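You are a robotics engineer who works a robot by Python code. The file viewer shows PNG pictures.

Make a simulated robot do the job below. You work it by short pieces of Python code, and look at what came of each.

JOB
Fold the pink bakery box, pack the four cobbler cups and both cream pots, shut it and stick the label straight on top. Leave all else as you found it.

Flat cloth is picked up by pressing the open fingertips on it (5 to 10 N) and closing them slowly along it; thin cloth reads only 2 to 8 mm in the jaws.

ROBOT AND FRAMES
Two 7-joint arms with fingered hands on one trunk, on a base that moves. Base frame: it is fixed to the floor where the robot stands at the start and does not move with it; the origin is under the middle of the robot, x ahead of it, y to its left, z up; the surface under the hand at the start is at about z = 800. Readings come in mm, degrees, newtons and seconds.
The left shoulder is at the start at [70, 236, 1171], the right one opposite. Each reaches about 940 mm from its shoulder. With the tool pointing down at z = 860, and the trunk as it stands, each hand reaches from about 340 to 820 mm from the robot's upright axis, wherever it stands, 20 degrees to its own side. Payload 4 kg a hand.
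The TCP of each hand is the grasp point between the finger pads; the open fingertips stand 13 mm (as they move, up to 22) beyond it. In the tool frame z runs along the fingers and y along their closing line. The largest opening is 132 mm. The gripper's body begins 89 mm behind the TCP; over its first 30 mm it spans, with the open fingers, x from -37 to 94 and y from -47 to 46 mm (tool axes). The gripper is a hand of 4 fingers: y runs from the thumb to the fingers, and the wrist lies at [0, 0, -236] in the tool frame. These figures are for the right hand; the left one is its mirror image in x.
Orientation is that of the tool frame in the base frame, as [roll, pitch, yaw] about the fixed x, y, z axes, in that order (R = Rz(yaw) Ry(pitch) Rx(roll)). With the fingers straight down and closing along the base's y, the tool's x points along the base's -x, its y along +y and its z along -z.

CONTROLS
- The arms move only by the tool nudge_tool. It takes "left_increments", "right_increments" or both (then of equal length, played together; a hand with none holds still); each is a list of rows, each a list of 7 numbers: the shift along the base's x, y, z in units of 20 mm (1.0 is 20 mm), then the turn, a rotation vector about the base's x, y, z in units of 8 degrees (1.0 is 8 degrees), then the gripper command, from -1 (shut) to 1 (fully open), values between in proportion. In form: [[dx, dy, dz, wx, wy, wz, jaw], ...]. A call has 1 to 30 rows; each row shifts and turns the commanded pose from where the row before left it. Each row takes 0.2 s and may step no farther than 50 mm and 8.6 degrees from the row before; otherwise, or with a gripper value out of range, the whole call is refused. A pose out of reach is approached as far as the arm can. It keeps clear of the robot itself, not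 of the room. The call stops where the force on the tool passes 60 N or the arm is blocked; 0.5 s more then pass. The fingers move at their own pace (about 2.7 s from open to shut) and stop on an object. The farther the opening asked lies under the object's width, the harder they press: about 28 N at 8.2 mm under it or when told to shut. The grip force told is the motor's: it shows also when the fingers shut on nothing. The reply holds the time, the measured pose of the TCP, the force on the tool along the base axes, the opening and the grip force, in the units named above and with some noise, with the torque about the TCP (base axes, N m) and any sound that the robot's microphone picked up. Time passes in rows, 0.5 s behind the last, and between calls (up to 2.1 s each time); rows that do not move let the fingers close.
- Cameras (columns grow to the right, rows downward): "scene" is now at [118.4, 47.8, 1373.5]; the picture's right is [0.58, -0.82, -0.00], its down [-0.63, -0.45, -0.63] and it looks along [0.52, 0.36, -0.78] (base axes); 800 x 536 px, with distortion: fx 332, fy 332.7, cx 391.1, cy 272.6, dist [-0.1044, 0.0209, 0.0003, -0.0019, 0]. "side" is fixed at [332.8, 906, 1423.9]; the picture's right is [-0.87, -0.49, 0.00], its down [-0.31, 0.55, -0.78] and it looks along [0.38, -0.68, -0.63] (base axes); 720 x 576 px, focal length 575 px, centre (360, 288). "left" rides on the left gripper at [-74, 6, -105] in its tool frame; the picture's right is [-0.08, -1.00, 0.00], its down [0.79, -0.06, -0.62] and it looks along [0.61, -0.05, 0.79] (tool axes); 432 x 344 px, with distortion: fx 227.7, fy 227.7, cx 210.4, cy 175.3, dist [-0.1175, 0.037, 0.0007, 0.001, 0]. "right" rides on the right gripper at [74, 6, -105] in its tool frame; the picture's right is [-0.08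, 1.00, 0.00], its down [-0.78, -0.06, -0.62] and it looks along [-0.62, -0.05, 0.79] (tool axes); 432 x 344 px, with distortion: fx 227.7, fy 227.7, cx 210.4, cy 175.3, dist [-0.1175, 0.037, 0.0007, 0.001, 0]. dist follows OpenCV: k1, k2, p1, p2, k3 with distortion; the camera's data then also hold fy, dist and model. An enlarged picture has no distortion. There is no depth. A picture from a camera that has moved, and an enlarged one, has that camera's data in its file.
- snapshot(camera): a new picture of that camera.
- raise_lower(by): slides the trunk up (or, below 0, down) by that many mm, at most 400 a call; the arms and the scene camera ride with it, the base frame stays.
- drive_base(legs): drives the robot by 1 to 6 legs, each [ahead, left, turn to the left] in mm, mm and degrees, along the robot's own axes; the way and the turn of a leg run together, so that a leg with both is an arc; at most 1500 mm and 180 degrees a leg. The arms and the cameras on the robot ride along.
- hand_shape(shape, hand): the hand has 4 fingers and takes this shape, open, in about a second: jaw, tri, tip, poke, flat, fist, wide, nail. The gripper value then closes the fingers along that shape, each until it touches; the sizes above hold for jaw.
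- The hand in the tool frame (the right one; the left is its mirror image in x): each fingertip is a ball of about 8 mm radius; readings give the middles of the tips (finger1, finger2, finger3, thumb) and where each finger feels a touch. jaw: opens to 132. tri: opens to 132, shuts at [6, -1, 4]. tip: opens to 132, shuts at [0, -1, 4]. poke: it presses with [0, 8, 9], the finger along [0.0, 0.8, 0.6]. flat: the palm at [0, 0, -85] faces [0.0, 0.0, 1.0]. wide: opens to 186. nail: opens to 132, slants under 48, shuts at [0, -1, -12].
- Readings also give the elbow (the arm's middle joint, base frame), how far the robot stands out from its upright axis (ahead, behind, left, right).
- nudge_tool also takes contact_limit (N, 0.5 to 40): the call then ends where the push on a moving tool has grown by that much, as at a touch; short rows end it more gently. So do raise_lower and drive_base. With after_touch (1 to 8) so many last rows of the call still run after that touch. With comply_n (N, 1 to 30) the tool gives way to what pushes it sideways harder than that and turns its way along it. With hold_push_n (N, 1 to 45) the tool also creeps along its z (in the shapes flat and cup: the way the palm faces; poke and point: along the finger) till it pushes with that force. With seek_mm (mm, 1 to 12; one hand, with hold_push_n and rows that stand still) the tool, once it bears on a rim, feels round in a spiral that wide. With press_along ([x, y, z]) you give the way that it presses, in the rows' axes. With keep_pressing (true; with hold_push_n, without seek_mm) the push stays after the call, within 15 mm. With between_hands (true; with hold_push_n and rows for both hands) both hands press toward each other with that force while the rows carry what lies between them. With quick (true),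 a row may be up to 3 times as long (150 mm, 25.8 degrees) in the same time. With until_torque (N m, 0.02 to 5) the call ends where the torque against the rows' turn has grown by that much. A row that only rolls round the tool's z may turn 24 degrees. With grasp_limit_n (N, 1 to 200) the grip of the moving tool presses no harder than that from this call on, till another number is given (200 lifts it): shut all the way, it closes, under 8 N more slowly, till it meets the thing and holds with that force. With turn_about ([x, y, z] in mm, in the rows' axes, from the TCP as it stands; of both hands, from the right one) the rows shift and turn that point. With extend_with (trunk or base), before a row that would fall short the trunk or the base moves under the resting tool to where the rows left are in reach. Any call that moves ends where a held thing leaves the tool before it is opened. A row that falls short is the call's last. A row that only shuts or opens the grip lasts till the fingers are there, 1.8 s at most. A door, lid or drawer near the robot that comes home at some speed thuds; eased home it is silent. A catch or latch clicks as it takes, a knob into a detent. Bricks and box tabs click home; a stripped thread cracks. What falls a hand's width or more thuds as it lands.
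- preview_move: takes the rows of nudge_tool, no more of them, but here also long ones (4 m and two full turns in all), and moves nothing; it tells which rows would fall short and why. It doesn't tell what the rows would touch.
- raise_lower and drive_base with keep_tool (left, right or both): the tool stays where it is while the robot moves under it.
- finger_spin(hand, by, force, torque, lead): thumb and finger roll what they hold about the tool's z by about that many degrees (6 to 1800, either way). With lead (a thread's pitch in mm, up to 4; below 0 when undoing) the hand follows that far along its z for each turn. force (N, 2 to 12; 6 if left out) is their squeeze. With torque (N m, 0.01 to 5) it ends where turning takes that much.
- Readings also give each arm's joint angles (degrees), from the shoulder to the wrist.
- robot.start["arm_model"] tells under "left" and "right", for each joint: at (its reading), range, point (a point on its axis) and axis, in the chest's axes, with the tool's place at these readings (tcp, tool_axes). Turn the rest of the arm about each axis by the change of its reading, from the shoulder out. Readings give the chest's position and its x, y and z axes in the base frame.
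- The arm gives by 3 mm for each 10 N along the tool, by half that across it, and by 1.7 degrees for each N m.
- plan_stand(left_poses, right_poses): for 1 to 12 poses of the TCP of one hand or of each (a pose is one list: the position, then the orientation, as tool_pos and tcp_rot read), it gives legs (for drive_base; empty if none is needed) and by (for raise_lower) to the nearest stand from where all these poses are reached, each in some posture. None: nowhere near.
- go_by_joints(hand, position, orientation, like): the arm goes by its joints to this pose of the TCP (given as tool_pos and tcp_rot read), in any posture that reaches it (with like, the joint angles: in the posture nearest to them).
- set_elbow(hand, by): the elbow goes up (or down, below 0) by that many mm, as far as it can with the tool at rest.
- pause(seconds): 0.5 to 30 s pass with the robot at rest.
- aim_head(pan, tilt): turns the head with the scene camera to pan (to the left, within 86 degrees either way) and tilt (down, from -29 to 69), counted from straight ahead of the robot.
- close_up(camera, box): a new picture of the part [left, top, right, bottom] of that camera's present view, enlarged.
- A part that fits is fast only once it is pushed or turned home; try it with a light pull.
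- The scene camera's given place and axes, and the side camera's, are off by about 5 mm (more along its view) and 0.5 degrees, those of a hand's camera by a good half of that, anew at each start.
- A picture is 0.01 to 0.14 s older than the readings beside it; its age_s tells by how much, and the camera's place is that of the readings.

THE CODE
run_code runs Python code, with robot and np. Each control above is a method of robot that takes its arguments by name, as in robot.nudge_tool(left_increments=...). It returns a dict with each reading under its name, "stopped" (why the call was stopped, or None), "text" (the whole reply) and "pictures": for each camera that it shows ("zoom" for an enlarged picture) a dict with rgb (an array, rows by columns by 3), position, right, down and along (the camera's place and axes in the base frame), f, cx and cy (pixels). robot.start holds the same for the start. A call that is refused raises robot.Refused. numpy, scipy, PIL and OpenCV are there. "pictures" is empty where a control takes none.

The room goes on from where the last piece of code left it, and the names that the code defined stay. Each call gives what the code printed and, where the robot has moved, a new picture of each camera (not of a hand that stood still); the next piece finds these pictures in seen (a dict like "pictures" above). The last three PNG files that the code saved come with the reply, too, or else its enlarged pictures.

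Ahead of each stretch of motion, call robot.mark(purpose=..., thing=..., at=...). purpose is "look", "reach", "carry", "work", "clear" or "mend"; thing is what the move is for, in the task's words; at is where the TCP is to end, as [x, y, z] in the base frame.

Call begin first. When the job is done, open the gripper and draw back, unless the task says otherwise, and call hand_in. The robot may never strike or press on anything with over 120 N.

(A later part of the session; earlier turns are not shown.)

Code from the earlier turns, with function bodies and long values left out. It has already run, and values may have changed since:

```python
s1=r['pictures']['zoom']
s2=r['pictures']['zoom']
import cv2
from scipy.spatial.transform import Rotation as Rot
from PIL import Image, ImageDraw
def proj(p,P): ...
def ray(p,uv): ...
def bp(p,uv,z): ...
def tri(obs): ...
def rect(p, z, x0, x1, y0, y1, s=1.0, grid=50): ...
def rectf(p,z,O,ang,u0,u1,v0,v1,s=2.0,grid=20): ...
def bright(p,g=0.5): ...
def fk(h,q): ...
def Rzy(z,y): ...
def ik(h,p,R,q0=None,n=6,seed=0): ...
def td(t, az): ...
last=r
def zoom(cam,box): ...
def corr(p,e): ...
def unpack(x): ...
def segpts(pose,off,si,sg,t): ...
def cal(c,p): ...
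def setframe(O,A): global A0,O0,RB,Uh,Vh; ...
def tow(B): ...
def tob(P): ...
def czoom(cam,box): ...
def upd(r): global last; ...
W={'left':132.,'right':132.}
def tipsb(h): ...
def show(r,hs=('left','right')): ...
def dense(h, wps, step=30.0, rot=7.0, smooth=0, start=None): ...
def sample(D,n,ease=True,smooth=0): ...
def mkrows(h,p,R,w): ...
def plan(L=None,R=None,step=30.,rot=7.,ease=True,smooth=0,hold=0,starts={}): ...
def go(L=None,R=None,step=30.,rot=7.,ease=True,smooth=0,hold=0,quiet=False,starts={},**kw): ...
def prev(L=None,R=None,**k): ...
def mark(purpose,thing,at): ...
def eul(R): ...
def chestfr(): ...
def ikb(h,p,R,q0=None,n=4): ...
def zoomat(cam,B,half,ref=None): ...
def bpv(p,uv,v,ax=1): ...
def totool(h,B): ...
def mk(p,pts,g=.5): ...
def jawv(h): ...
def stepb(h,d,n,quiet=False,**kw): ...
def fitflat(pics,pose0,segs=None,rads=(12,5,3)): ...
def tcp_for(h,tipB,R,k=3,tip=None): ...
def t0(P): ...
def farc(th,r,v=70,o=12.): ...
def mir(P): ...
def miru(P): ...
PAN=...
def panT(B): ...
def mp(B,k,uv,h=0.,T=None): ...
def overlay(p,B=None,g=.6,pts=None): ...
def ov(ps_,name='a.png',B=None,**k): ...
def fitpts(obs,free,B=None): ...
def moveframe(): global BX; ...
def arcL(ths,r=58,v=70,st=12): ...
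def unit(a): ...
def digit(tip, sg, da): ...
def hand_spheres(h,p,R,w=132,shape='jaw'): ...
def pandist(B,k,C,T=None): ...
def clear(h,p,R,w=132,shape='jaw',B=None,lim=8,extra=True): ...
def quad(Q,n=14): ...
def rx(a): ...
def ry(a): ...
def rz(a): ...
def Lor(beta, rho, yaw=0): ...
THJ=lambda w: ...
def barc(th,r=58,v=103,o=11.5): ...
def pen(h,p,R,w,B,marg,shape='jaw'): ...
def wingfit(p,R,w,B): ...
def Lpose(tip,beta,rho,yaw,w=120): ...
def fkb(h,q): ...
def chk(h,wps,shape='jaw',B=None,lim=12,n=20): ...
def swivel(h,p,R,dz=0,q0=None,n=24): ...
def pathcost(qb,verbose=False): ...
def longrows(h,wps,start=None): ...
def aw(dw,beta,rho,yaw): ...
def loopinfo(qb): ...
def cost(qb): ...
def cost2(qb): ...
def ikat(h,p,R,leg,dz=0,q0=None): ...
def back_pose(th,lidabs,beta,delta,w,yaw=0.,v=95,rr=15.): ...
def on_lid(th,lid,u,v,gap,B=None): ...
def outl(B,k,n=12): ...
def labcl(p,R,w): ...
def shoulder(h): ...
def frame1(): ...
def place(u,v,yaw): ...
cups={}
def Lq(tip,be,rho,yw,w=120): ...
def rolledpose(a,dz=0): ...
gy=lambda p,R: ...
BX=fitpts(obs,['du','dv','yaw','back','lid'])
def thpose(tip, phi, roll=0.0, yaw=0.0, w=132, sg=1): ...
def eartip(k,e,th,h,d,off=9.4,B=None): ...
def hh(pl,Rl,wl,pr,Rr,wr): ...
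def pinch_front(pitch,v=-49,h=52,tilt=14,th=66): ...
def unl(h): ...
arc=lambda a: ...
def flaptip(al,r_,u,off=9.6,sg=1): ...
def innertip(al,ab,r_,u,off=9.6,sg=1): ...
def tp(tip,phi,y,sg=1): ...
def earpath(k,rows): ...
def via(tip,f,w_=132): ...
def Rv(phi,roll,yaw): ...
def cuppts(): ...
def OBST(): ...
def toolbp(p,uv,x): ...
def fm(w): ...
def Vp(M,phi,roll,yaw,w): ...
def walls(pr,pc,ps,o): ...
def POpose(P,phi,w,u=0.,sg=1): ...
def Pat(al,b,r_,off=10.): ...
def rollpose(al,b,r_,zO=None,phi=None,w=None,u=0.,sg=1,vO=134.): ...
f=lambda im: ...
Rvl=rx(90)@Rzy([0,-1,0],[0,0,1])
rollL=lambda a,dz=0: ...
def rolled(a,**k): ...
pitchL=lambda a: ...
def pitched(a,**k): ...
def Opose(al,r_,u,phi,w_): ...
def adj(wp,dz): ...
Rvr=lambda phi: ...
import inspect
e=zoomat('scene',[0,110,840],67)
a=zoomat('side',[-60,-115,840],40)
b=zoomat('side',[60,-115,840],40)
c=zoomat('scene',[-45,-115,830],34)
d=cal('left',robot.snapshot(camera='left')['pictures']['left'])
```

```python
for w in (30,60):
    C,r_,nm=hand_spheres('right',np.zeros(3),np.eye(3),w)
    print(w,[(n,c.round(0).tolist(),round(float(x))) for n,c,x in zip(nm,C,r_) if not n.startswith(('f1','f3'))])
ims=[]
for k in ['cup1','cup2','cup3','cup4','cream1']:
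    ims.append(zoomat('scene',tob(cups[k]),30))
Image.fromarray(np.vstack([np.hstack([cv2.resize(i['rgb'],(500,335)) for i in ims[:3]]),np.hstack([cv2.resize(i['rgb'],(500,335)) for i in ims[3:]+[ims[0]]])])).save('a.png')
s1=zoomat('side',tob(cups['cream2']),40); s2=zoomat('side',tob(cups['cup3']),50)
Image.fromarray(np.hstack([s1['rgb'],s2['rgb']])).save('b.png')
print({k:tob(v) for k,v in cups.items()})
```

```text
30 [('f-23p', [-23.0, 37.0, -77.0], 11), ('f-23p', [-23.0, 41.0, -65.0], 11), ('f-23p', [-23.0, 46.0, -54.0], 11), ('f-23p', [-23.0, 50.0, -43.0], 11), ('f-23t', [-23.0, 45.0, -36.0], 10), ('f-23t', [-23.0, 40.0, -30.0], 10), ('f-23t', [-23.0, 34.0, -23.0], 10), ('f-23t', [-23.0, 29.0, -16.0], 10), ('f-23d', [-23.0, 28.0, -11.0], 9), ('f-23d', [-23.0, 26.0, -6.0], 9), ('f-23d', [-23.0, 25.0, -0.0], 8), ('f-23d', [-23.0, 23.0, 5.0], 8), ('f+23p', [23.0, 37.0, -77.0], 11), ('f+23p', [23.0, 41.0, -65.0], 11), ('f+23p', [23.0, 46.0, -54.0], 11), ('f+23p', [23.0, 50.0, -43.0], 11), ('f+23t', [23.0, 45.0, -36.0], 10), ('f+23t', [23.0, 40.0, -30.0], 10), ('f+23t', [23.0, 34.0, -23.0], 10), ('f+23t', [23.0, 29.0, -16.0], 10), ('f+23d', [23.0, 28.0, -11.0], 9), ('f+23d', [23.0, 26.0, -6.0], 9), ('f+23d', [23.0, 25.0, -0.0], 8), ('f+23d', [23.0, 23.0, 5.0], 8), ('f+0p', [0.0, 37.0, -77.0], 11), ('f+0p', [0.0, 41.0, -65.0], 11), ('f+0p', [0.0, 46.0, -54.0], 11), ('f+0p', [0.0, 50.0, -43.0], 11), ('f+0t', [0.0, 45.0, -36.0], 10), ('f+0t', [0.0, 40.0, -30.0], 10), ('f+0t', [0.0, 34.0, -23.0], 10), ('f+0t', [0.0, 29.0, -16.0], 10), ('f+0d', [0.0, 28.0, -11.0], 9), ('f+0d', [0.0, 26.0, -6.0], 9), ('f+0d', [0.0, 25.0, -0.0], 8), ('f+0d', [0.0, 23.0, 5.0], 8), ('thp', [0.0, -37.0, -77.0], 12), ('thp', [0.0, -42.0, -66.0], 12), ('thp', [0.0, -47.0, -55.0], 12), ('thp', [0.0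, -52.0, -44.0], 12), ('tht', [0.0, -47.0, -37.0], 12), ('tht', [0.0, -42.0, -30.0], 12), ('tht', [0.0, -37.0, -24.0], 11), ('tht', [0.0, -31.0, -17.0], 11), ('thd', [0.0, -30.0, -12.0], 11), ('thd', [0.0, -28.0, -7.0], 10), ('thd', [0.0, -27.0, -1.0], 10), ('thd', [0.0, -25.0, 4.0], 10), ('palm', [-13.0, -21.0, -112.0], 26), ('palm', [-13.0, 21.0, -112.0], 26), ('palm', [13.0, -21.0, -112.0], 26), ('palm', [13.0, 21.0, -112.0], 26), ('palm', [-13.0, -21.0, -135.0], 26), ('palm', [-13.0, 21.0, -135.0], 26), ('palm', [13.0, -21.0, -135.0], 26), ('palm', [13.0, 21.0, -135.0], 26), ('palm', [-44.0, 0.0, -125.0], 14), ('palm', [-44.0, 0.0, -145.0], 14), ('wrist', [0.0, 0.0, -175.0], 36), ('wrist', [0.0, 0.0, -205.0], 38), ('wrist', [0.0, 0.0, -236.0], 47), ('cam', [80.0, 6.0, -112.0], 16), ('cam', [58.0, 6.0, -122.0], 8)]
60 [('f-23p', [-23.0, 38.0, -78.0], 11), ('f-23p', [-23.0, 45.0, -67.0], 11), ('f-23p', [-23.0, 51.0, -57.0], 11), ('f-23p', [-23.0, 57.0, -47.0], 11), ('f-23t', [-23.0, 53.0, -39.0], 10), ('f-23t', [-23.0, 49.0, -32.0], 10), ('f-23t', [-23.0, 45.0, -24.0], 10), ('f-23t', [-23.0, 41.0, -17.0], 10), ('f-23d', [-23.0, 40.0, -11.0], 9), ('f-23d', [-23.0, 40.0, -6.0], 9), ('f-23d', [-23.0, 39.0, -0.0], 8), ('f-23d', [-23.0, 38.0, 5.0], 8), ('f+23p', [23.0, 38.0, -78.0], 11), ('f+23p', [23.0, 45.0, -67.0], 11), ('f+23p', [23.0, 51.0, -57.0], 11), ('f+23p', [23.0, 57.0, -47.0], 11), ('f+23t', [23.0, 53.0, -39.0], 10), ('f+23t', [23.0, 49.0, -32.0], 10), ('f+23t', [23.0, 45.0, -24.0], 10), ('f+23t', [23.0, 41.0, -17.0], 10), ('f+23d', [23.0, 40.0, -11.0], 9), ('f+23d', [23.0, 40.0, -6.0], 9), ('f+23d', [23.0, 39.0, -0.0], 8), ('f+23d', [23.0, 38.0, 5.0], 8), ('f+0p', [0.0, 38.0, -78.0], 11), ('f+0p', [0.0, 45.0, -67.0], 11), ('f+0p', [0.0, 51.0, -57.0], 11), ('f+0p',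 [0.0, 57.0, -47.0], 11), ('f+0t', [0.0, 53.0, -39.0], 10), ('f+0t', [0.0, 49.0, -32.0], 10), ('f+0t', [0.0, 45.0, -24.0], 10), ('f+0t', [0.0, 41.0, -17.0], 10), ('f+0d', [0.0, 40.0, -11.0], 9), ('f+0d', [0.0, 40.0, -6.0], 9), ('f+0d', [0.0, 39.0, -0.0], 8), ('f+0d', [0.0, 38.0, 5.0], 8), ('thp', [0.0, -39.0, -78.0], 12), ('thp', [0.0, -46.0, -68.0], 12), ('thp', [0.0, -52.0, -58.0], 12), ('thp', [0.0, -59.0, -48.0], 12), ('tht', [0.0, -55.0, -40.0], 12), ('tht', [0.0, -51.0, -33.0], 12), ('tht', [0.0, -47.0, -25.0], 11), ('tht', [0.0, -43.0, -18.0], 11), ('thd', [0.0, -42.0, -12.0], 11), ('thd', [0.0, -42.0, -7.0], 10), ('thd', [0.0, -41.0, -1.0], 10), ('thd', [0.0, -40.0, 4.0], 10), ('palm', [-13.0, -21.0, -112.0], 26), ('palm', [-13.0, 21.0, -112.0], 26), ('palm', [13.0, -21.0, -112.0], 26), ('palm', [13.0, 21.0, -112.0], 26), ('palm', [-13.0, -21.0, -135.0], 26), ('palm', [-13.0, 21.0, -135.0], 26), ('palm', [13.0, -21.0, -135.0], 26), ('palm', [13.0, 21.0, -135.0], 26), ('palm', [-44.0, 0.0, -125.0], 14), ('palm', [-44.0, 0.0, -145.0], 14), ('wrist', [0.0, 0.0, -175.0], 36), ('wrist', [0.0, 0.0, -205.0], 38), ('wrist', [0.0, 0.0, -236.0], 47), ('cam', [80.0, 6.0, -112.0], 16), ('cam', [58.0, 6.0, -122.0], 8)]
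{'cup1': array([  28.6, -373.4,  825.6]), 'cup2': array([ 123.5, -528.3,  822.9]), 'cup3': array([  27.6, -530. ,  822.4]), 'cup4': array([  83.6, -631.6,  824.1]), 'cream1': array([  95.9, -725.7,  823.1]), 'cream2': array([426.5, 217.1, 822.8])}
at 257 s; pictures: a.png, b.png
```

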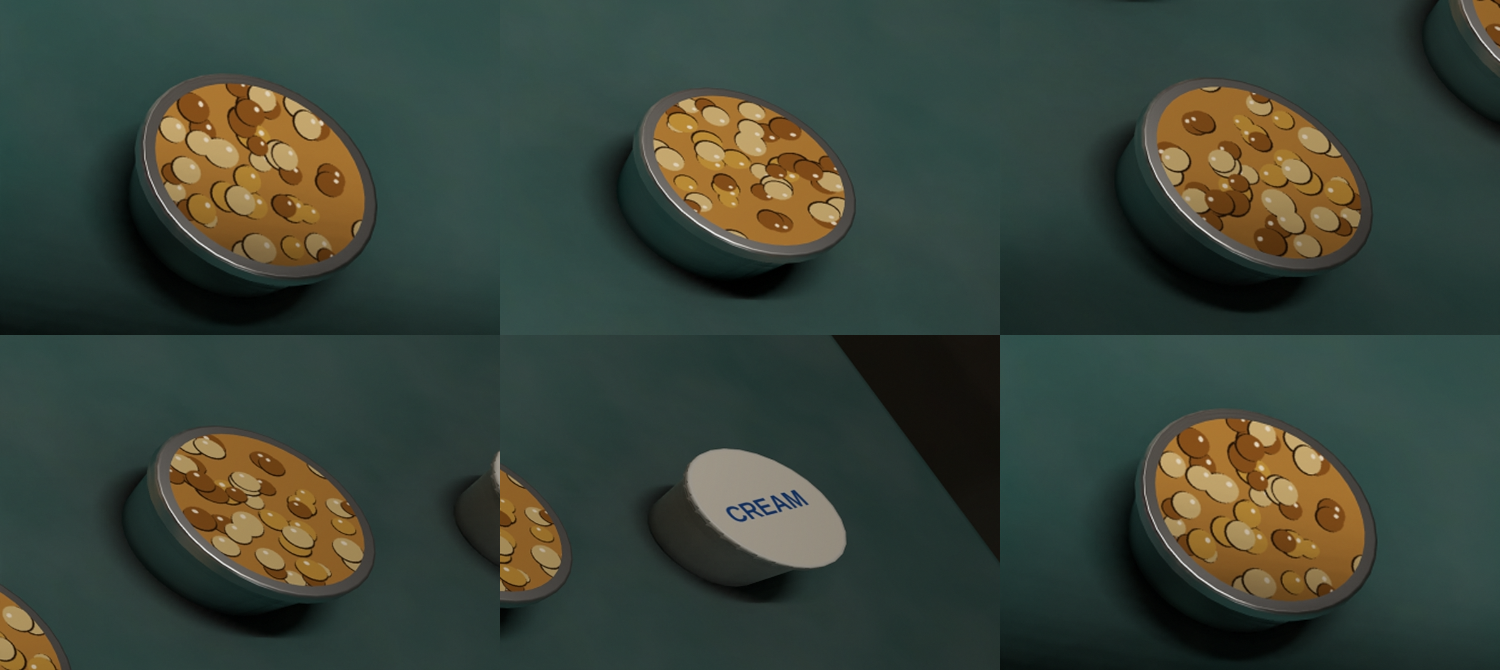

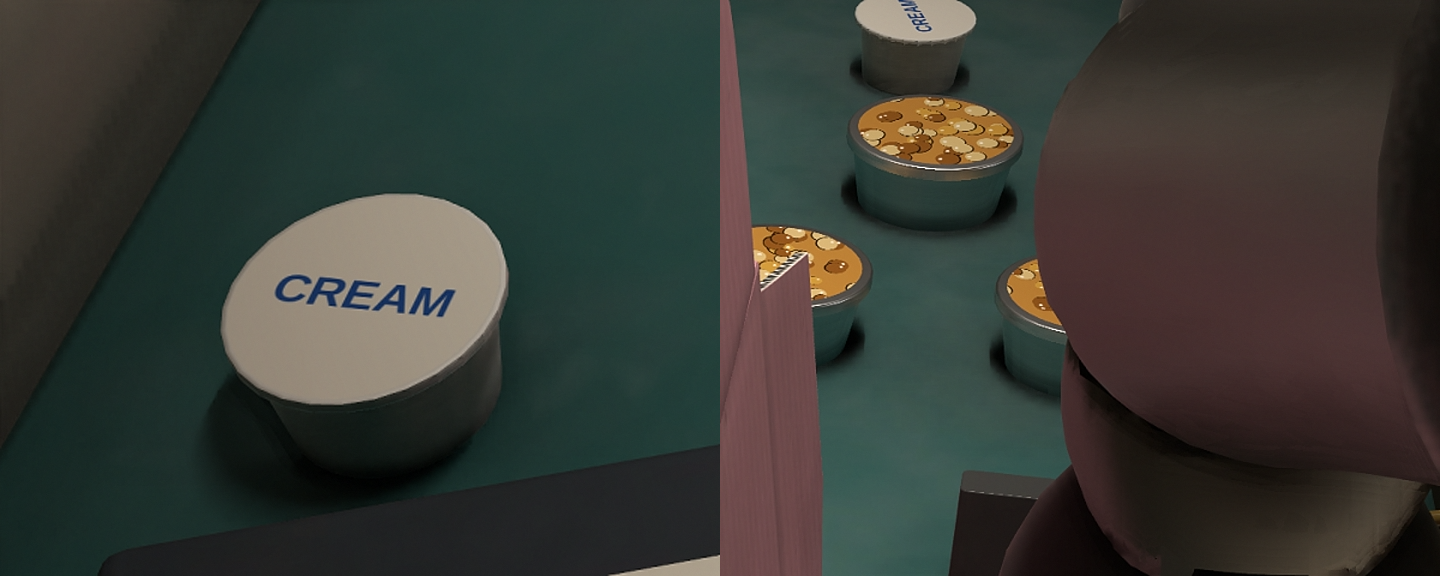

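```python
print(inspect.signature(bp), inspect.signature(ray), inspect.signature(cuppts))
def circ(c,r,z,n=48): t=np.linspace(0,2*np.pi,n,endpoint=False); return np.c_[c[0]+r*np.cos(t),c[1]+r*np.sin(t),np.full(n,z)]
def fitcirc(P):
    P=np.array(P)[:,:2]; A=np.c_[2*P,np.ones(len(P))]; s=np.linalg.lstsq(A,(P**2).sum(1),rcond=None)[0]; r=np.sqrt(s[2]+s[:2]@s[:2]); return s[:2],r,np.abs(np.linalg.norm(P-s[:2],axis=1)-r).mean()
def planepts(p,uv,z):
    uv=np.array(uv,float); d=np.outer((uv[:,0]-p['cx'])/p['f'],p['right'])+np.outer((uv[:,1]-p['cy'])/p['f'],p['down'])+np.array(p['along']); t=(z-p['position'][2])/d[:,2]; return np.array(p['position'])+d*t[:,None]
def topmask(p,kind):
    im=cv2.GaussianBlur(p['rgb'],(0,0),1.5).astype(int)
    m=((im[...,0]>im[...,2]+45)&(im[...,0]>90)) if kind=='cup' else (im[...,0]>0.8*np.median(im[im.shape[0]//2-60:im.shape[0]//2-40,im.shape[1]//2-10:im.shape[1]//2+10,0]))
    m=cv2.morphologyEx(m.astype(np.uint8),cv2.MORPH_CLOSE,np.ones((15,15),np.uint8))
    cs,_=cv2.findContours(m,cv2.RETR_EXTERNAL,cv2.CHAIN_APPROX_NONE); H,Wd=m.shape
    cs=[c for c in cs if cv2.contourArea(c)>2000]; c=min(cs,key=lambda c:np.linalg.norm(c[:,0].mean(0)-[Wd/2,H/2])); hull=cv2.convexHull(c)[:,0]
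    return hull
for k,p in zip(['cup1','cup2','cup3','cup4','cream1'],ims):
    h=topmask(p,k[:3])
    for z in (823,827):
        c,r_,e=fitcirc(tob(planepts(p,h,z))); print(k,z,c,round(2*r_,1),round(e,2))
h=topmask(s1,'cre')
for z in (823,827):
    c,r_,e=fitcirc(tob(planepts(s1,h,z))); print('cream2',z,c,round(2*r_,1),round(e,2))
for k in ('cup4','cream1'):
    p=zoomat('side',tob(cups[k]),25); h=topmask(p,k[:3])
    for z in (823,827):
        c,r_,e=fitcirc(tob(planepts(p,h,z))); print('side',k,z,c,round(2*r_,1),round(e,2))
    globals()['sd_'+k]=p
Image.fromarray(np.hstack([bright(sd_cup4),bright(sd_cream1)])).save('a.png')
print(sd_cup4['f'],np.linalg.norm(sd_cup4['position']-cups['cup4']),sd_cup4['along'])
```

```text
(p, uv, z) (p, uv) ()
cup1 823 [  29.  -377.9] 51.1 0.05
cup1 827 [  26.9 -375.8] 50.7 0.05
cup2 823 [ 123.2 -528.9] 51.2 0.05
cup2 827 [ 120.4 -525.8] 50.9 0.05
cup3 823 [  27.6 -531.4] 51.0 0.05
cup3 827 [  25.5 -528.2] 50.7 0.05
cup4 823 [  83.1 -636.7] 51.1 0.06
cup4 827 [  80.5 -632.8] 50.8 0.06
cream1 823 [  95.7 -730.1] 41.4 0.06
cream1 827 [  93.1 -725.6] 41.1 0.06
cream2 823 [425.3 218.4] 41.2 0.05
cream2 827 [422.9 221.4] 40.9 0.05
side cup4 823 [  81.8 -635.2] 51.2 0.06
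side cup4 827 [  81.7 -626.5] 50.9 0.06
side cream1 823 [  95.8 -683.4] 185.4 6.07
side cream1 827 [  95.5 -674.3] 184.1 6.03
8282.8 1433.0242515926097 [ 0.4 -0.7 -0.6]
at 257 s; pictures: a.png
```

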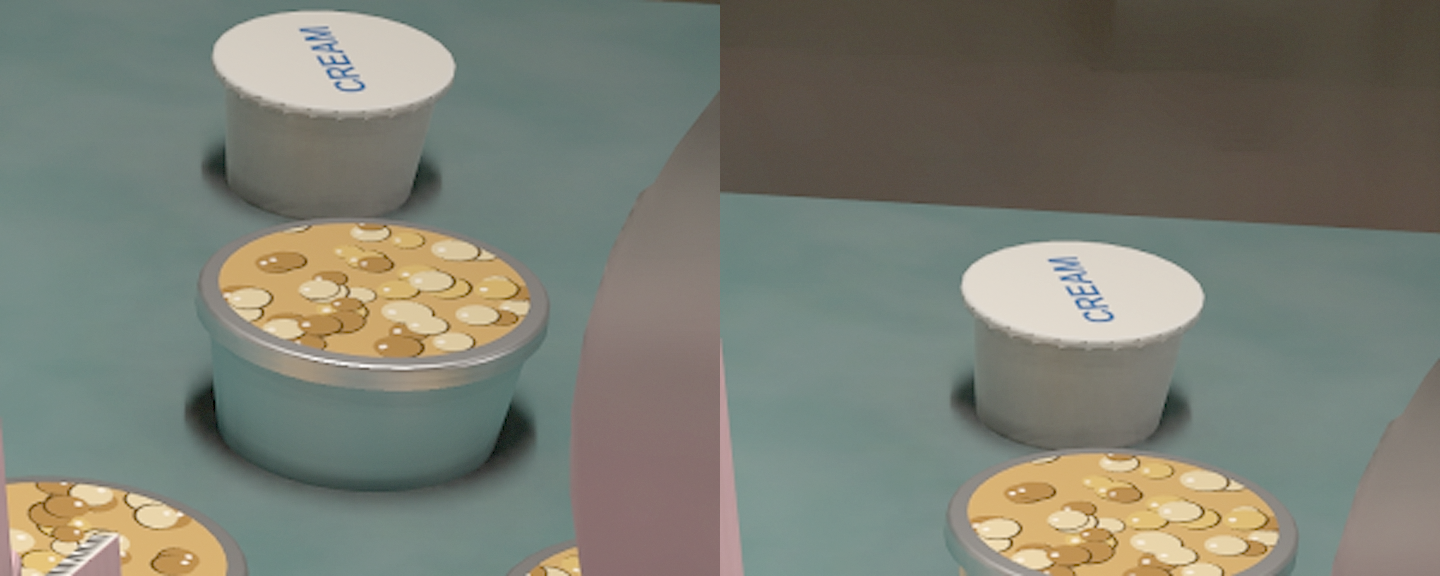

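```python
from scipy.optimize import minimize
import time, itertools
IT={'cup1':(28.5,-377.5),'cup2':(122.7,-528.5),'cup3':(27.4,-531),'cup4':(82.5,-636),'cream1':(95.5,-729.5),'cream2':(425.3,218.4)}
HS={(h,w):hand_spheres(h,np.zeros(3),np.eye(3),w) for h in ('left','right') for w in (63,47)}
def Rpack(h,yaw,tx,ty):
    R0=Rvr(90) if h=='right' else Rvl
    return rz(yaw)@R0@rx(tx)@ry(ty)
def wallgap(C,r):
    dz=np.maximum(C[:,2]-880.5,0)
    du=np.minimum(77.6+C[:,0],77.6-C[:,0]); dv=115-np.abs(C[:,1])
    g1=np.where(dz>0,np.hypot(du,dz)*np.where(du>-3,1,1),du)-r; g2=np.where(dz>0,np.hypot(dv,dz),dv)-r
    gl=np.where(C[:,2]>870,((77.6+(C[:,2]-879)*.153)-C[:,0])*.988-r,99)
    return np.array([g1.min(),g2.min(),gl.min()])
def itemgap(C,r,c,rad):
    d=np.hypot(C[:,0]-c[0],C[:,1]-c[1])-rad; dz=np.maximum(C[:,2]-826,0)
    return (np.where(dz>0,np.hypot(np.maximum(d,0),dz),d)-r).min()
def cons(x,kinds):
    X=x[:-1].reshape(-1,5); m=x[-1]; out=[]
    for i,(k,h) in enumerate(kinds):
        rad=28.5 if k=='c' else 20.7; u,v,yaw,tx,ty=X[i]; R=Rpack(h,yaw,tx,ty); C,r,nm=HS[(h,63 if k=='c' else 47)]
        C=C@R.T; C=C+np.array([u,v,816.])-R@np.array([0,0,4.5])
        out+=list(wallgap(C,r)-m); out+=[77.6-abs(u)-rad-6-m,115-abs(v)-rad-8-m]
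        for j in range(i):
            rj=28.5 if kinds[j][0]=='c' else 20.7
            out+=[itemgap(C,r,X[j,:2],rj)-m,np.hypot(*(X[j,:2]-X[i,:2]))-rad-rj-m+2]
    return np.array(out)
def solve(kinds,x0,tm=7,tmy=10):
    b=[(-60,60),(-100,100),(-110,110),(-tm,tm),(-tmy,tmy)]*len(kinds)+[(-30,30)]
    s=minimize(lambda x:-x[-1]+2e-4*np.sum(x[:-1].reshape(-1,5)[:,3:]**2),x0,method='SLSQP',bounds=b,constraints={'type':'ineq','fun':cons,'args':(kinds,)},options=dict(maxiter=60))
    return s.x[-1]+min(0,cons(s.x,kinds).min()),s.x
t_=time.time()
K=[('p','left'),('p','right'),('c','right'),('c','right'),('c','right'),('c','right')]
x0=np.array([[0,80,90,0,0],[0,-80,90,0,0],[34,40,0,0,0],[-34,40,0,0,0],[34,-40,0,0,0],[-34,-40,0,0,0]],float)
for s0,s1 in ((1,1),(-1,-1)):
    x0[0,2]=90*s0; x0[1,2]=90*s1
    m,x=solve(K,np.r_[x0.ravel(),0]); print(round(m,1),x[:-1].reshape(-1,5).round(0).tolist(),time.time()-t_)
```

```text
0.8 [[-0.0, 64.0, 90.0, -0.0, -0.0], [-0.0, -80.0, 90.0, -0.0, -0.0], [42.0, 41.0, -5.0, 2.0, -6.0], [-42.0, 41.0, 5.0, 2.0, 5.0], [33.0, -40.0, 0.0, 0.0, -2.0], [-34.0, -40.0, -0.0, -0.0, 0.0]] 3.849337339401245
0.8 [[-0.0, 64.0, -90.0, -0.0, -0.0], [-0.0, -80.0, -90.0, -0.0, -0.0], [42.0, 41.0, -5.0, 2.0, -6.0], [-42.0, 41.0, 5.0, 2.0, 5.0], [33.0, -40.0, 0.0, 0.0, -2.0], [-34.0, -40.0, -0.0, -0.0, 0.0]] 7.449739694595337
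at 257 s; pictures: none, as the robot has not moved
```

```python
def hs_small(h,w):
    C,r,nm=hand_spheres(h,np.zeros(3),np.eye(3),w); keep=[i for i,n in enumerate(nm) if (i<48 and i%12 in (2,3,7,11)) or (i>=48 and (n!='palm' or abs(C[i,0])>40))]
    return C[keep],np.array(r,float)[keep]
HS2={(h,k):hs_small(h,w) for h in ('left','right') for k,w in (('c',63),('p',47))}
R0s={'right':Rvr(90),'left':Rvl}
def batchR(h,yaw,tx,ty):
    return Rot.from_euler('z',yaw[:,None],degrees=True).as_matrix()@R0s[h]@Rot.from_euler('XY',np.c_[tx,ty],degrees=True).as_matrix()
def consB(Xs,kinds):
    n=len(Xs); X=Xs[:,:-1].reshape(n,-1,5); m=Xs[:,-1]; out=[]
    for i,(k,h) in enumerate(kinds):
        rad=28.5 if k=='c' else 20.7; C,r=HS2[(h,k)]; R=batchR(h,X[:,i,2],X[:,i,3],X[:,i,4])
        C=np.einsum('nij,kj->nki',R,C-[0,0,4.5])+np.c_[X[:,i,:2],np.full(n,816.)][:,None]
        dz=np.maximum(C[...,2]-880.5,0)
        for d in (77.6+C[...,0],77.6-C[...,0],115-C[...,1],115+C[...,1]): out.append((np.where(dz>0,np.hypot(np.maximum(d,0),dz),d)-r).min(1)-m)
        out.append(np.where(C[...,2]>870,((77.6+(C[...,2]-879)*.153)-C[...,0])*.988-r,99).min(1)-m)
        out+=[77.6-np.abs(X[:,i,0])-rad-5-m,115-np.abs(X[:,i,1])-rad-7-m]
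        dz=np.maximum(C[...,2]-826,0)
        for j in range(i):
            rj=28.5 if kinds[j][0]=='c' else 20.7; d=np.linalg.norm(C[...,:2]-X[:,j,None,:2],axis=2)-rj
            out+=[(np.where(dz>0,np.hypot(np.maximum(d,0),dz),d)-r).min(1)-m,np.linalg.norm(X[:,j,:2]-X[:,i,:2],axis=1)-rad-rj-m+1]
    return np.array(out).T
def solve(kinds,x0,tm=7,tmy=12,it=50):
    b=[(-60,60),(-100,100),(-115,115),(-tm,tm),(-tmy,tmy)]*len(kinds)+[(-60,30)]; wt=np.r_[np.tile([0,0,0,1,1],len(kinds)),0]*2e-4
    def jac(x): Y=consB(np.vstack([x,x+.05*np.eye(len(x))]),kinds); return ((Y[1:]-Y[0])/.05).T
    g=np.zeros(len(x0)); g[-1]=-1
    s=minimize(lambda x:(-x[-1]+wt@x**2)*20,x0,jac=lambda x:(g+2*wt*x)*20,method='SLSQP',bounds=b,constraints={'type':'ineq','fun':lambda x:consB(x[None],kinds)[0],'jac':jac},options=dict(maxiter=it))
    return s.x[-1]+min(0,consB(s.x[None],kinds).min()),s.x
rng=np.random.default_rng(0); res=[]; t_=time.time()
while time.time()-t_<50:
    K=[('p','left'),('p','right')]+[('c','right')]*4; K=[K[i] for i in rng.permutation(6)]
    x0=np.c_[rng.uniform(-45,45,6),rng.uniform(-85,85,6),rng.uniform(-100,100,6),np.zeros((6,2))]
    m,x=solve(K,np.r_[x0.ravel(),-20]); res.append((m,K,x))
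res.sort(key=lambda a:-a[0]); print(len(res))
for m,K,x in res[:10]: print(round(m,1),[k[0]+k[1][0] for k in K],x[:-1].reshape(-1,5).round(0).astype(int).tolist())
```

```text
112
5.7 ['cr', 'cr', 'cr', 'pr', 'pl', 'cr'] [[38, -41, 18, 3, -5], [-37, 41, -3, -1, 0], [21, 18, -28, -5, -7], [3, -82, 75, -1, -1], [10, 82, 84, -7, 5], [-38, -47, -12, 7, -11]]
4.5 ['pr', 'cr', 'pl', 'cr', 'cr', 'cr'] [[8, -17, -72, -6, -2], [-17, 62, -115, 7, -12], [47, -38, -14, 2, 9], [10, -75, 67, 5, -1], [-40, -40, 4, 1, 9], [40, 41, -2, -1, -6]]
4.4 ['cr', 'pl', 'cr', 'cr', 'pr', 'cr'] [[-40, 40, -9, -2, 0], [-9, 83, 76, 4, 2], [29, 39, -24, -7, -10], [27, -40, -9, 1, -3], [-4, -83, 65, 2, 10], [-40, -43, -8, 5, 3]]
4.2 ['pr', 'pl', 'cr', 'cr', 'cr', 'cr'] [[4, -83, -82, -1, 0], [48, -31, -21, -5, 11], [-40, -50, -24, 7, 0], [39, 45, -6, -7, -12], [-5, -1, 27, 0, -1], [-40, 48, -17, -7, 12]]
3.5 ['cr', 'cr', 'cr', 'pl', 'pr', 'cr'] [[9, 76, 83, 7, -10], [13, -76, -60, -7, -12], [-39, -47, 6, 7, 11], [35, 31, -40, 7, 9], [-48, 22, -15, -1, 2], [13, -16, 46, 1, 3]]
3.4 ['cr', 'cr', 'pl', 'pr', 'cr', 'cr'] [[41, -23, 2, 0, -6], [16, 31, -23, 0, 0], [5, -71, 67, -7, -12], [14, 83, -93, -7, 12], [-41, 49, 0, -7, 2], [-37, -38, 5, 0, 1]]
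3.0 ['cr', 'cr', 'cr', 'pr', 'pl', 'cr'] [[17, 61, 52, -7, -12], [21, -57, -40, -7, -12], [-41, 50, -1, -7, 8], [-30, -57, 22, 7, 12], [49, 21, -19, 1, 8], [-12, -8, 94, -7, -12]]
3.0 ['cr', 'pr', 'cr', 'pl', 'cr', 'cr'] [[-41, 50, -1, -7, 9], [-12, -84, 81, -6, 2], [16, -13, 24, 0, 0], [49, -52, -16, -7, 11], [-41, -29, -2, -5, -1], [39, 42, 27, 0, -6]]
2.7 ['pr', 'cr', 'pl', 'cr', 'cr', 'cr'] [[-46, 52, -3, -7, 5], [-13, -18, 89, -7, 11], [-7, 33, 112, 4, -5], [-5, -76, -68, 1, -6], [41, 48, -1, -5, -6], [41, -40, -4, -1, -9]]
2.5 ['cr', 'pl', 'cr', 'cr', 'pr', 'cr'] [[-15, -17, -19, 0, 0], [32, -52, -6, -7, 4], [14, 71, 73, 7, -12], [42, -2, 29, -2, -11], [-45, 54, -2, -7, 12], [-12, -77, 75, -7, 12]]
at 257 s; pictures: none, as the robot has not moved
```

```python
p,R=unl('left'); print(p)
wps=[(np.array([10,50,850]),Rvl,32),(np.array([10,50,905]),Rvl,40),(np.array([8,62,925]),Rvl,50)]
for w_ in wps: print(clear('left',*w_))
mark('reach','far cream pot',wps[-1][0])
r=go(L=wps,starts={'left':(p,R)},step=28)
d=cal('left',robot.snapshot(camera='left')['pictures']['left'])
uv=proj(d,tow([[-60,-115,802],[60,-115,802]])); print(uv)
```

```text
[ 11.1  50.2 812.1]
['sL:thp 7o', 'iL:thp 7o']
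[]
[]
left: p[  8.6  63.  922.6] z[  -1.    0. -100.] y[   0. -100.   -0.] F[-0.3 -0.4  0. ] T[-12.  -7.   0.] w49.4 gf0.1 q[ 115.   34. -113.  126.  -71.   12.   89.]
    tips [[-14.9, 30.6, 917.6], [8.3, 29.8, 915.9], [31.5, 30.1, 917.5], [8.4, 97.2, 918.8]]
  t 259.7 stopped: None ["left joints allow a turn about the tool's z of: [260.0, -80.0]"]
[[  8.1   2. ]
 [ 52.9 130. ]]
at 260 s; pictures: scene, left, side
```

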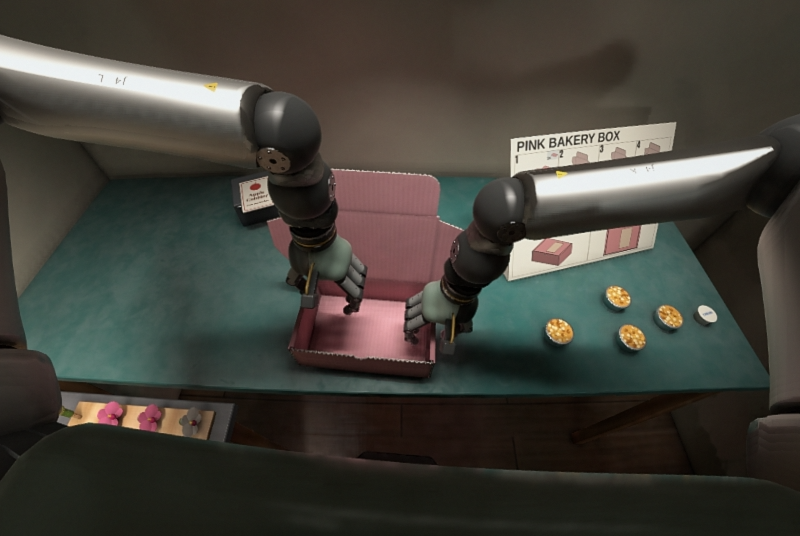

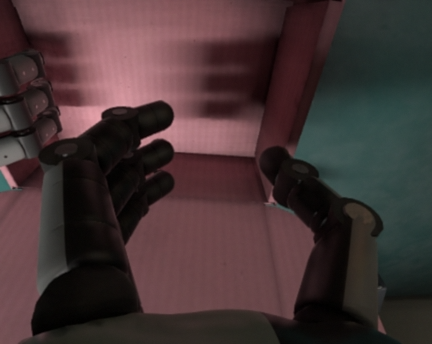

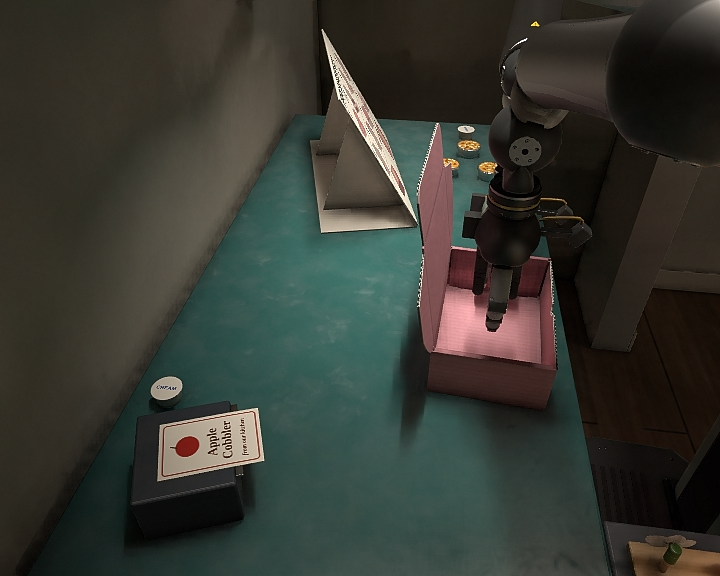

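```python
a=zoomat('side',[0,-115,815],60); b=czoom('left',[0,0,90,72]); c=czoom('left',[230,0,350,96])
Image.fromarray(np.hstack([bright(a,.6),cv2.resize(bright(b,.5),(724,576))])).save('a.png')
d=zoomat('scene',[-10,115,820],45); e=zoomat('scene',[-30,-115,820],45)
Image.fromarray(np.hstack([bright(d,.55),bright(e,.55)])).save('b.png')
Image.fromarray(cv2.resize(bright(c,.5),(724,576))).save('c.png')
```

```text
at 260 s; pictures: a.png, b.png, c.png
```

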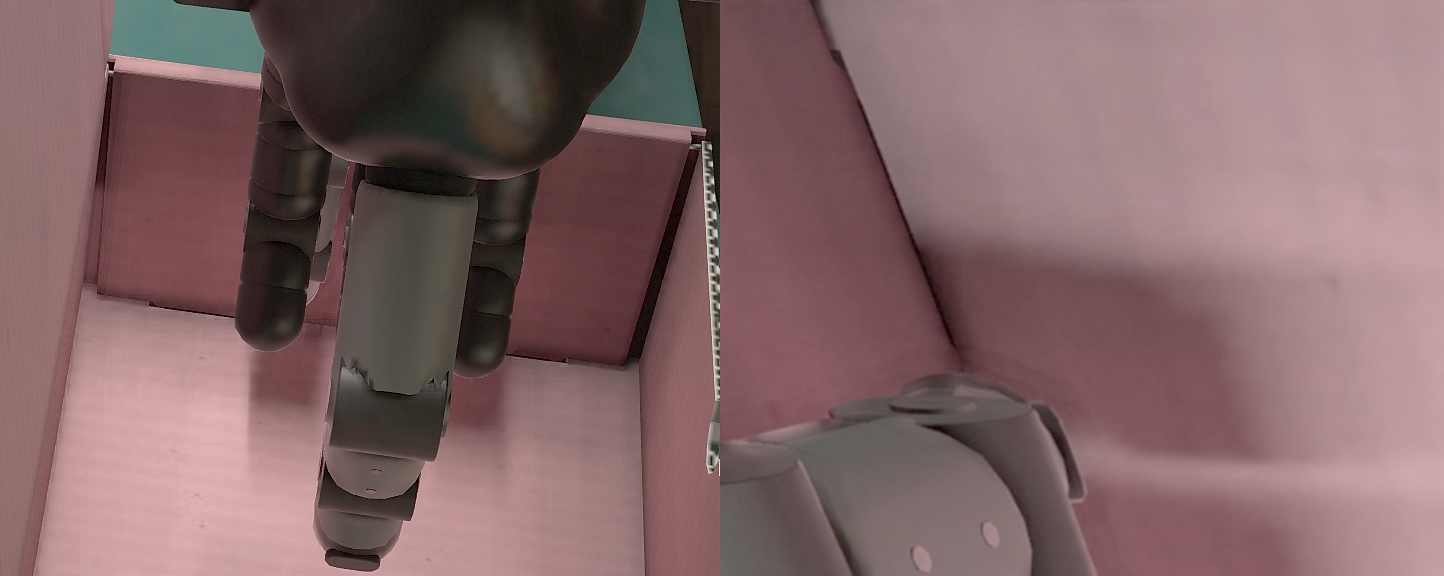

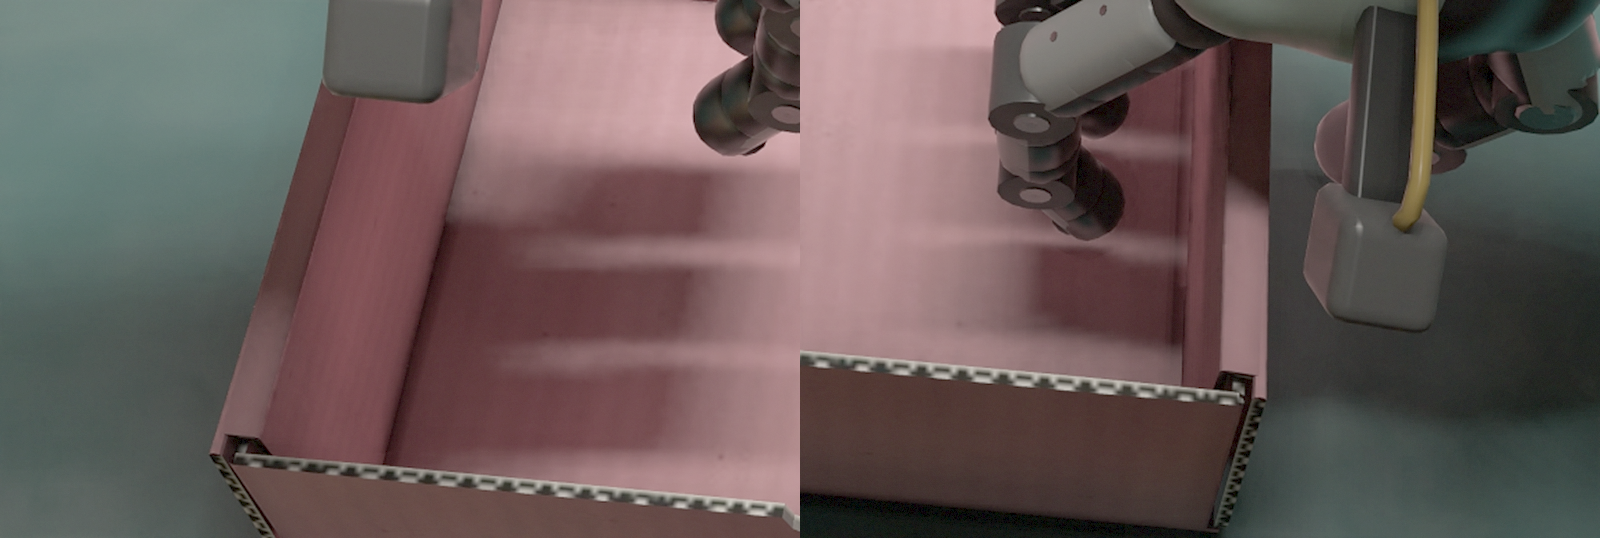

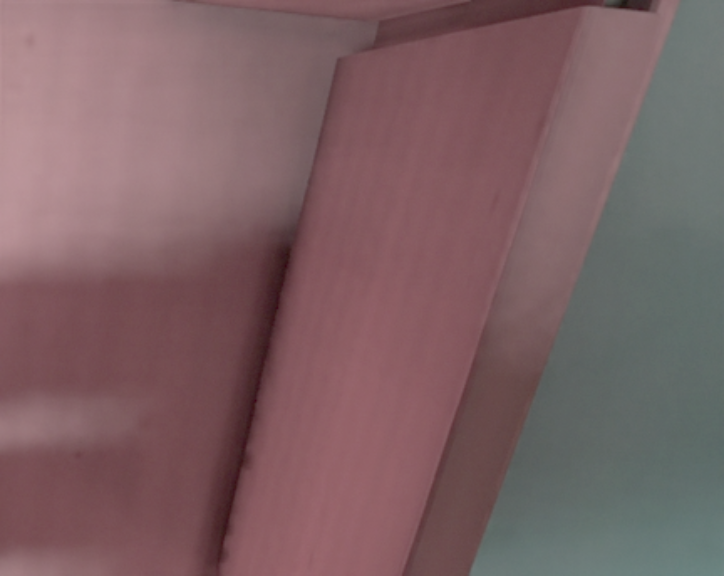

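```python
print('left foot corner',tob(planepts(c,np.array([[338,57],[220,570],[378,22]])*np.array(c['rgb'].shape[1::-1])/[724,576],803.)))
print('right foot (side)',tob(planepts(a,[[98,293],[627,365],[150,304],[566,362],[83,283],[640,360]],803.)))
print('right foot (left cam)',tob(planepts(b,(np.array([[812,0],[840,55],[960,350]])-[720,0])*np.array(b['rgb'].shape[1::-1])/[724,576],803.)))
a1=zoomat('side',[-52,-113,803],14); a2=zoomat('side',[52,-113,803],14); b1=czoom('left',[2,0,42,32])
Image.fromarray(np.hstack([bright(a2,.5),bright(a1,.5)])).save('a.png')
Image.fromarray(cv2.resize(bright(b1,.45),(900,720),interpolation=cv2.INTER_CUBIC)).save('b.png')
```

```text
left foot corner [[-73.1 120.1 803. ]
 [  3.8 120.7 803. ]
 [-77.6 124.8 803. ]]
right foot (side) [[  73.1 -114.1  803. ]
 [ -74.2 -114.6  803. ]
 [  58.1 -112.4  803. ]
 [ -57.6 -112.2  803. ]
 [  77.8 -117.7  803. ]
 [ -77.8 -117.6  803. ]]
right foot (left cam) [[ -61.6 -110.5  803. ]
 [ -56.8 -109.8  803. ]
 [ -28.3 -108.9  803. ]]
at 260 s; pictures: a.png, b.png
```

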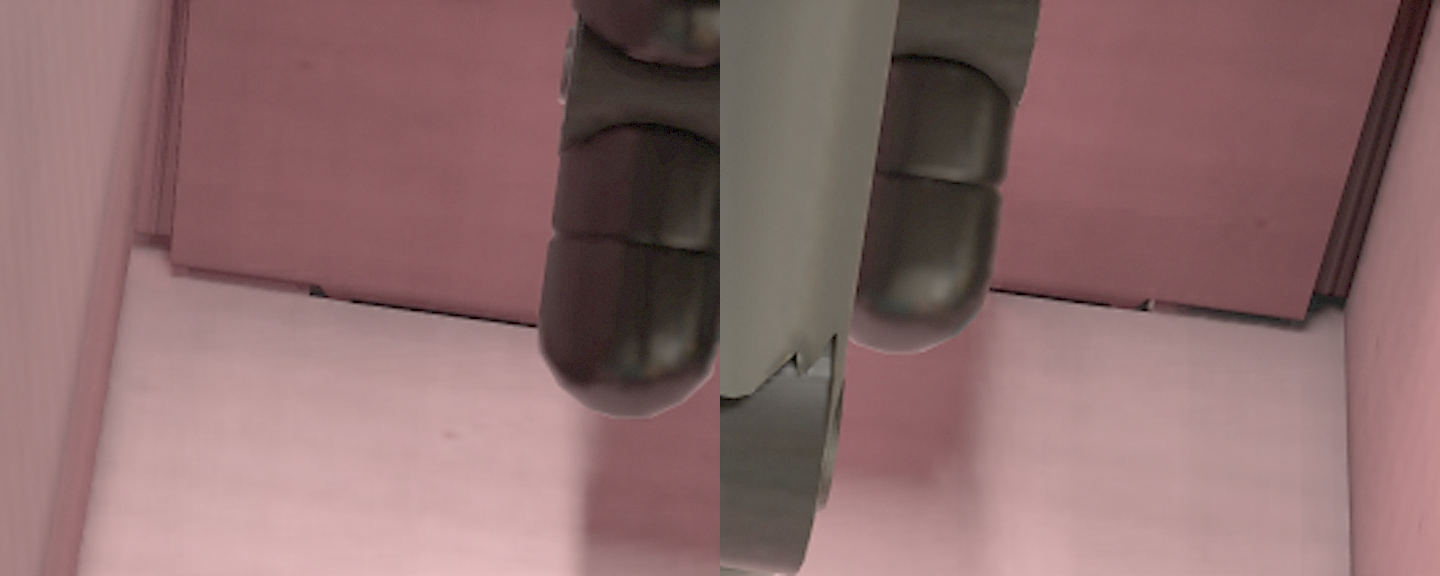

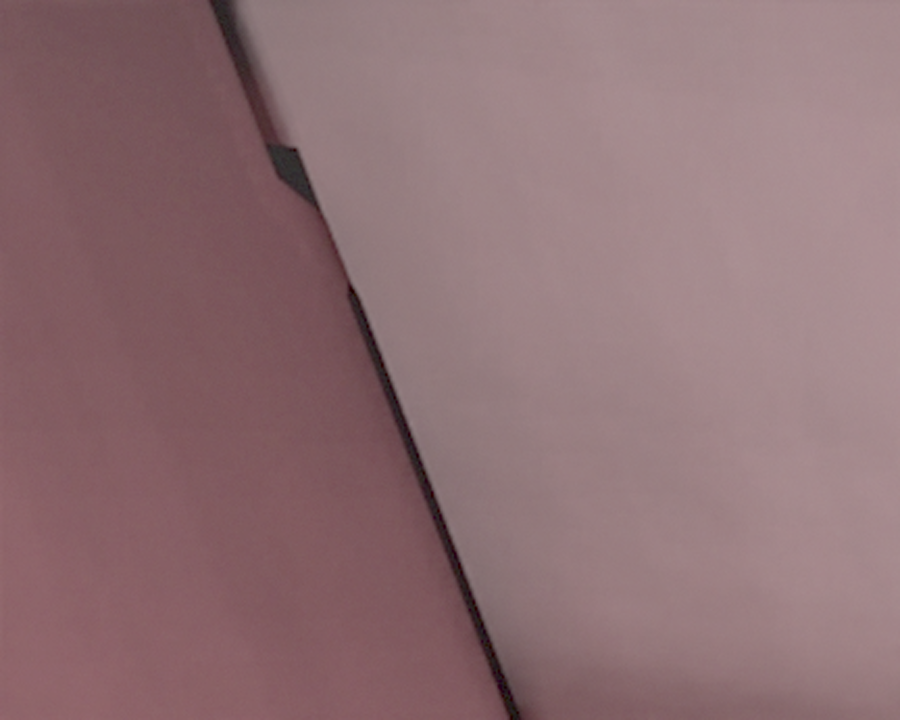

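```python
pr_=czoom('right',[150,0,330,143]); sc=np.array(pr_['rgb'].shape[1::-1])/[703,560]
print(tob(planepts(pr_,np.array([[222,300],[358,300],[228,500],[356,500]])*sc,880.5)))
vc=-118.8
mark('work','top of the right side wall',[0,vc,893])
r=go(R=[(np.array([0,vc,870]),Rvr(86),36),(np.array([0,vc,901]),Rvr(90),26),(np.array([0,vc+1,901]),Rvr(90),2)],step=22,hold=1)
```

```text
[[ -61.  -121.7  880.5]
 [ -59.8 -111.4  880.5]
 [ -45.3 -122.6  880.5]
 [ -43.5 -111.4  880.5]]
right: p[  -1.4 -117.6  899.4] z[   0.   -0. -100.] y[ -0. 100.  -0.] F[0.  0.  0.1] T[ -3. -10.  20.] w0.0 gf28.1 q[ 108.   18. -108.  120.  -71.    9.  102.]
    tips [[-24.0, -122.9, 898.5], [-1.4, -105.6, 892.2], [21.8, -122.4, 899.0], [-2.3, -114.8, 899.3]]
  t 264.3 stopped: None ["right joints allow a turn about the tool's z of: [70.0, -280.0]"]
at 264 s; pictures: scene, right, side, 518_zoom.png
```

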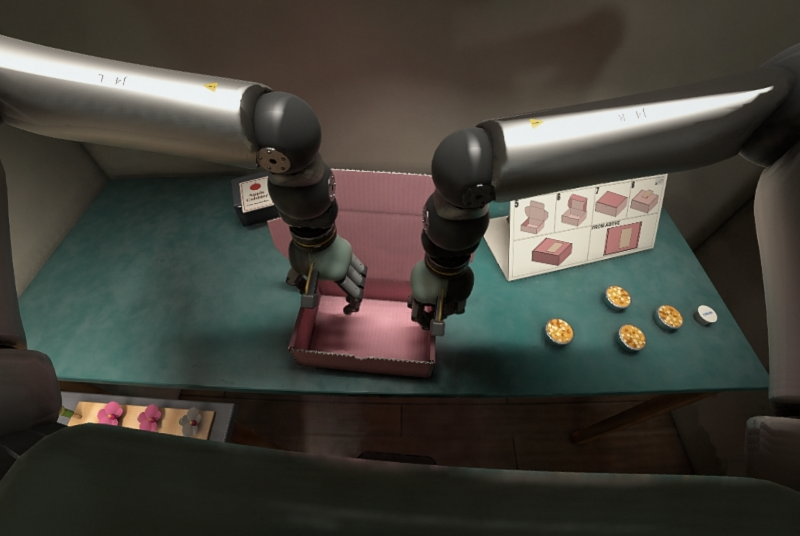

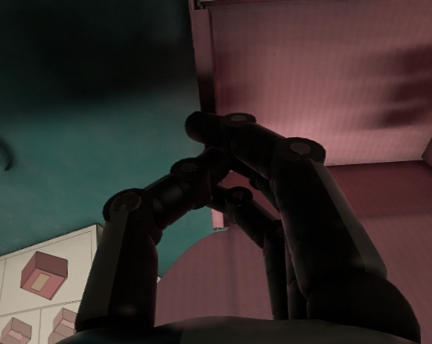

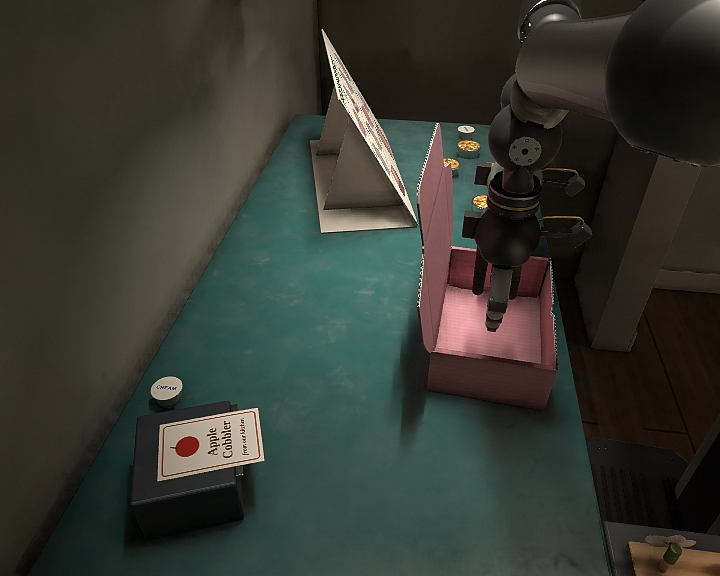

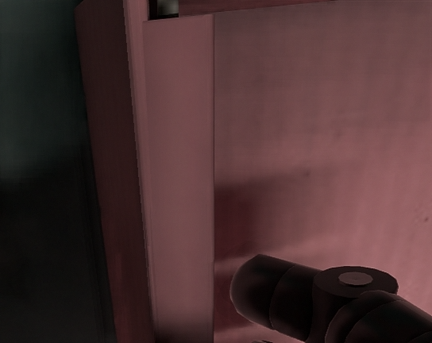

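```python
W['right']=0
r=stepb('right',[0,0,-20],8,contact_limit=12)
print([l for l in r['text'].split('\n') if 'touch' in l or 'heard' in l])
```

```text
right: p[  -0.  -117.   892.7] z[   0.   -0. -100.] y[ -0. 100.  -0.] F[0.5 1.2 1.3] T[ 42. -33.  30.] w0.0 gf27.8 q[ 107.   17. -108.  119.  -71.    8.  101.]
    tips [[-22.9, -119.7, 889.4], [-0.2, -104.8, 884.4], [22.8, -119.9, 890.7], [-0.1, -115.9, 892.5]]
  t 268.3 stopped: stopped in row 7 (right hand): the force on the tool changed by as much as was asked; the commanded pose now lies on the row's line, as far along as the tool got ["right joints allow a turn about the tool's z of: [70.0, -280.0]", 'heard: click, click', "stopped in row 7 (right hand): the force on the tool changed by as much as was asked; the commanded pose now lies on the row's line, as far along as the tool got"]
['heard: click, click']
at 268 s; pictures: scene, right, side
```

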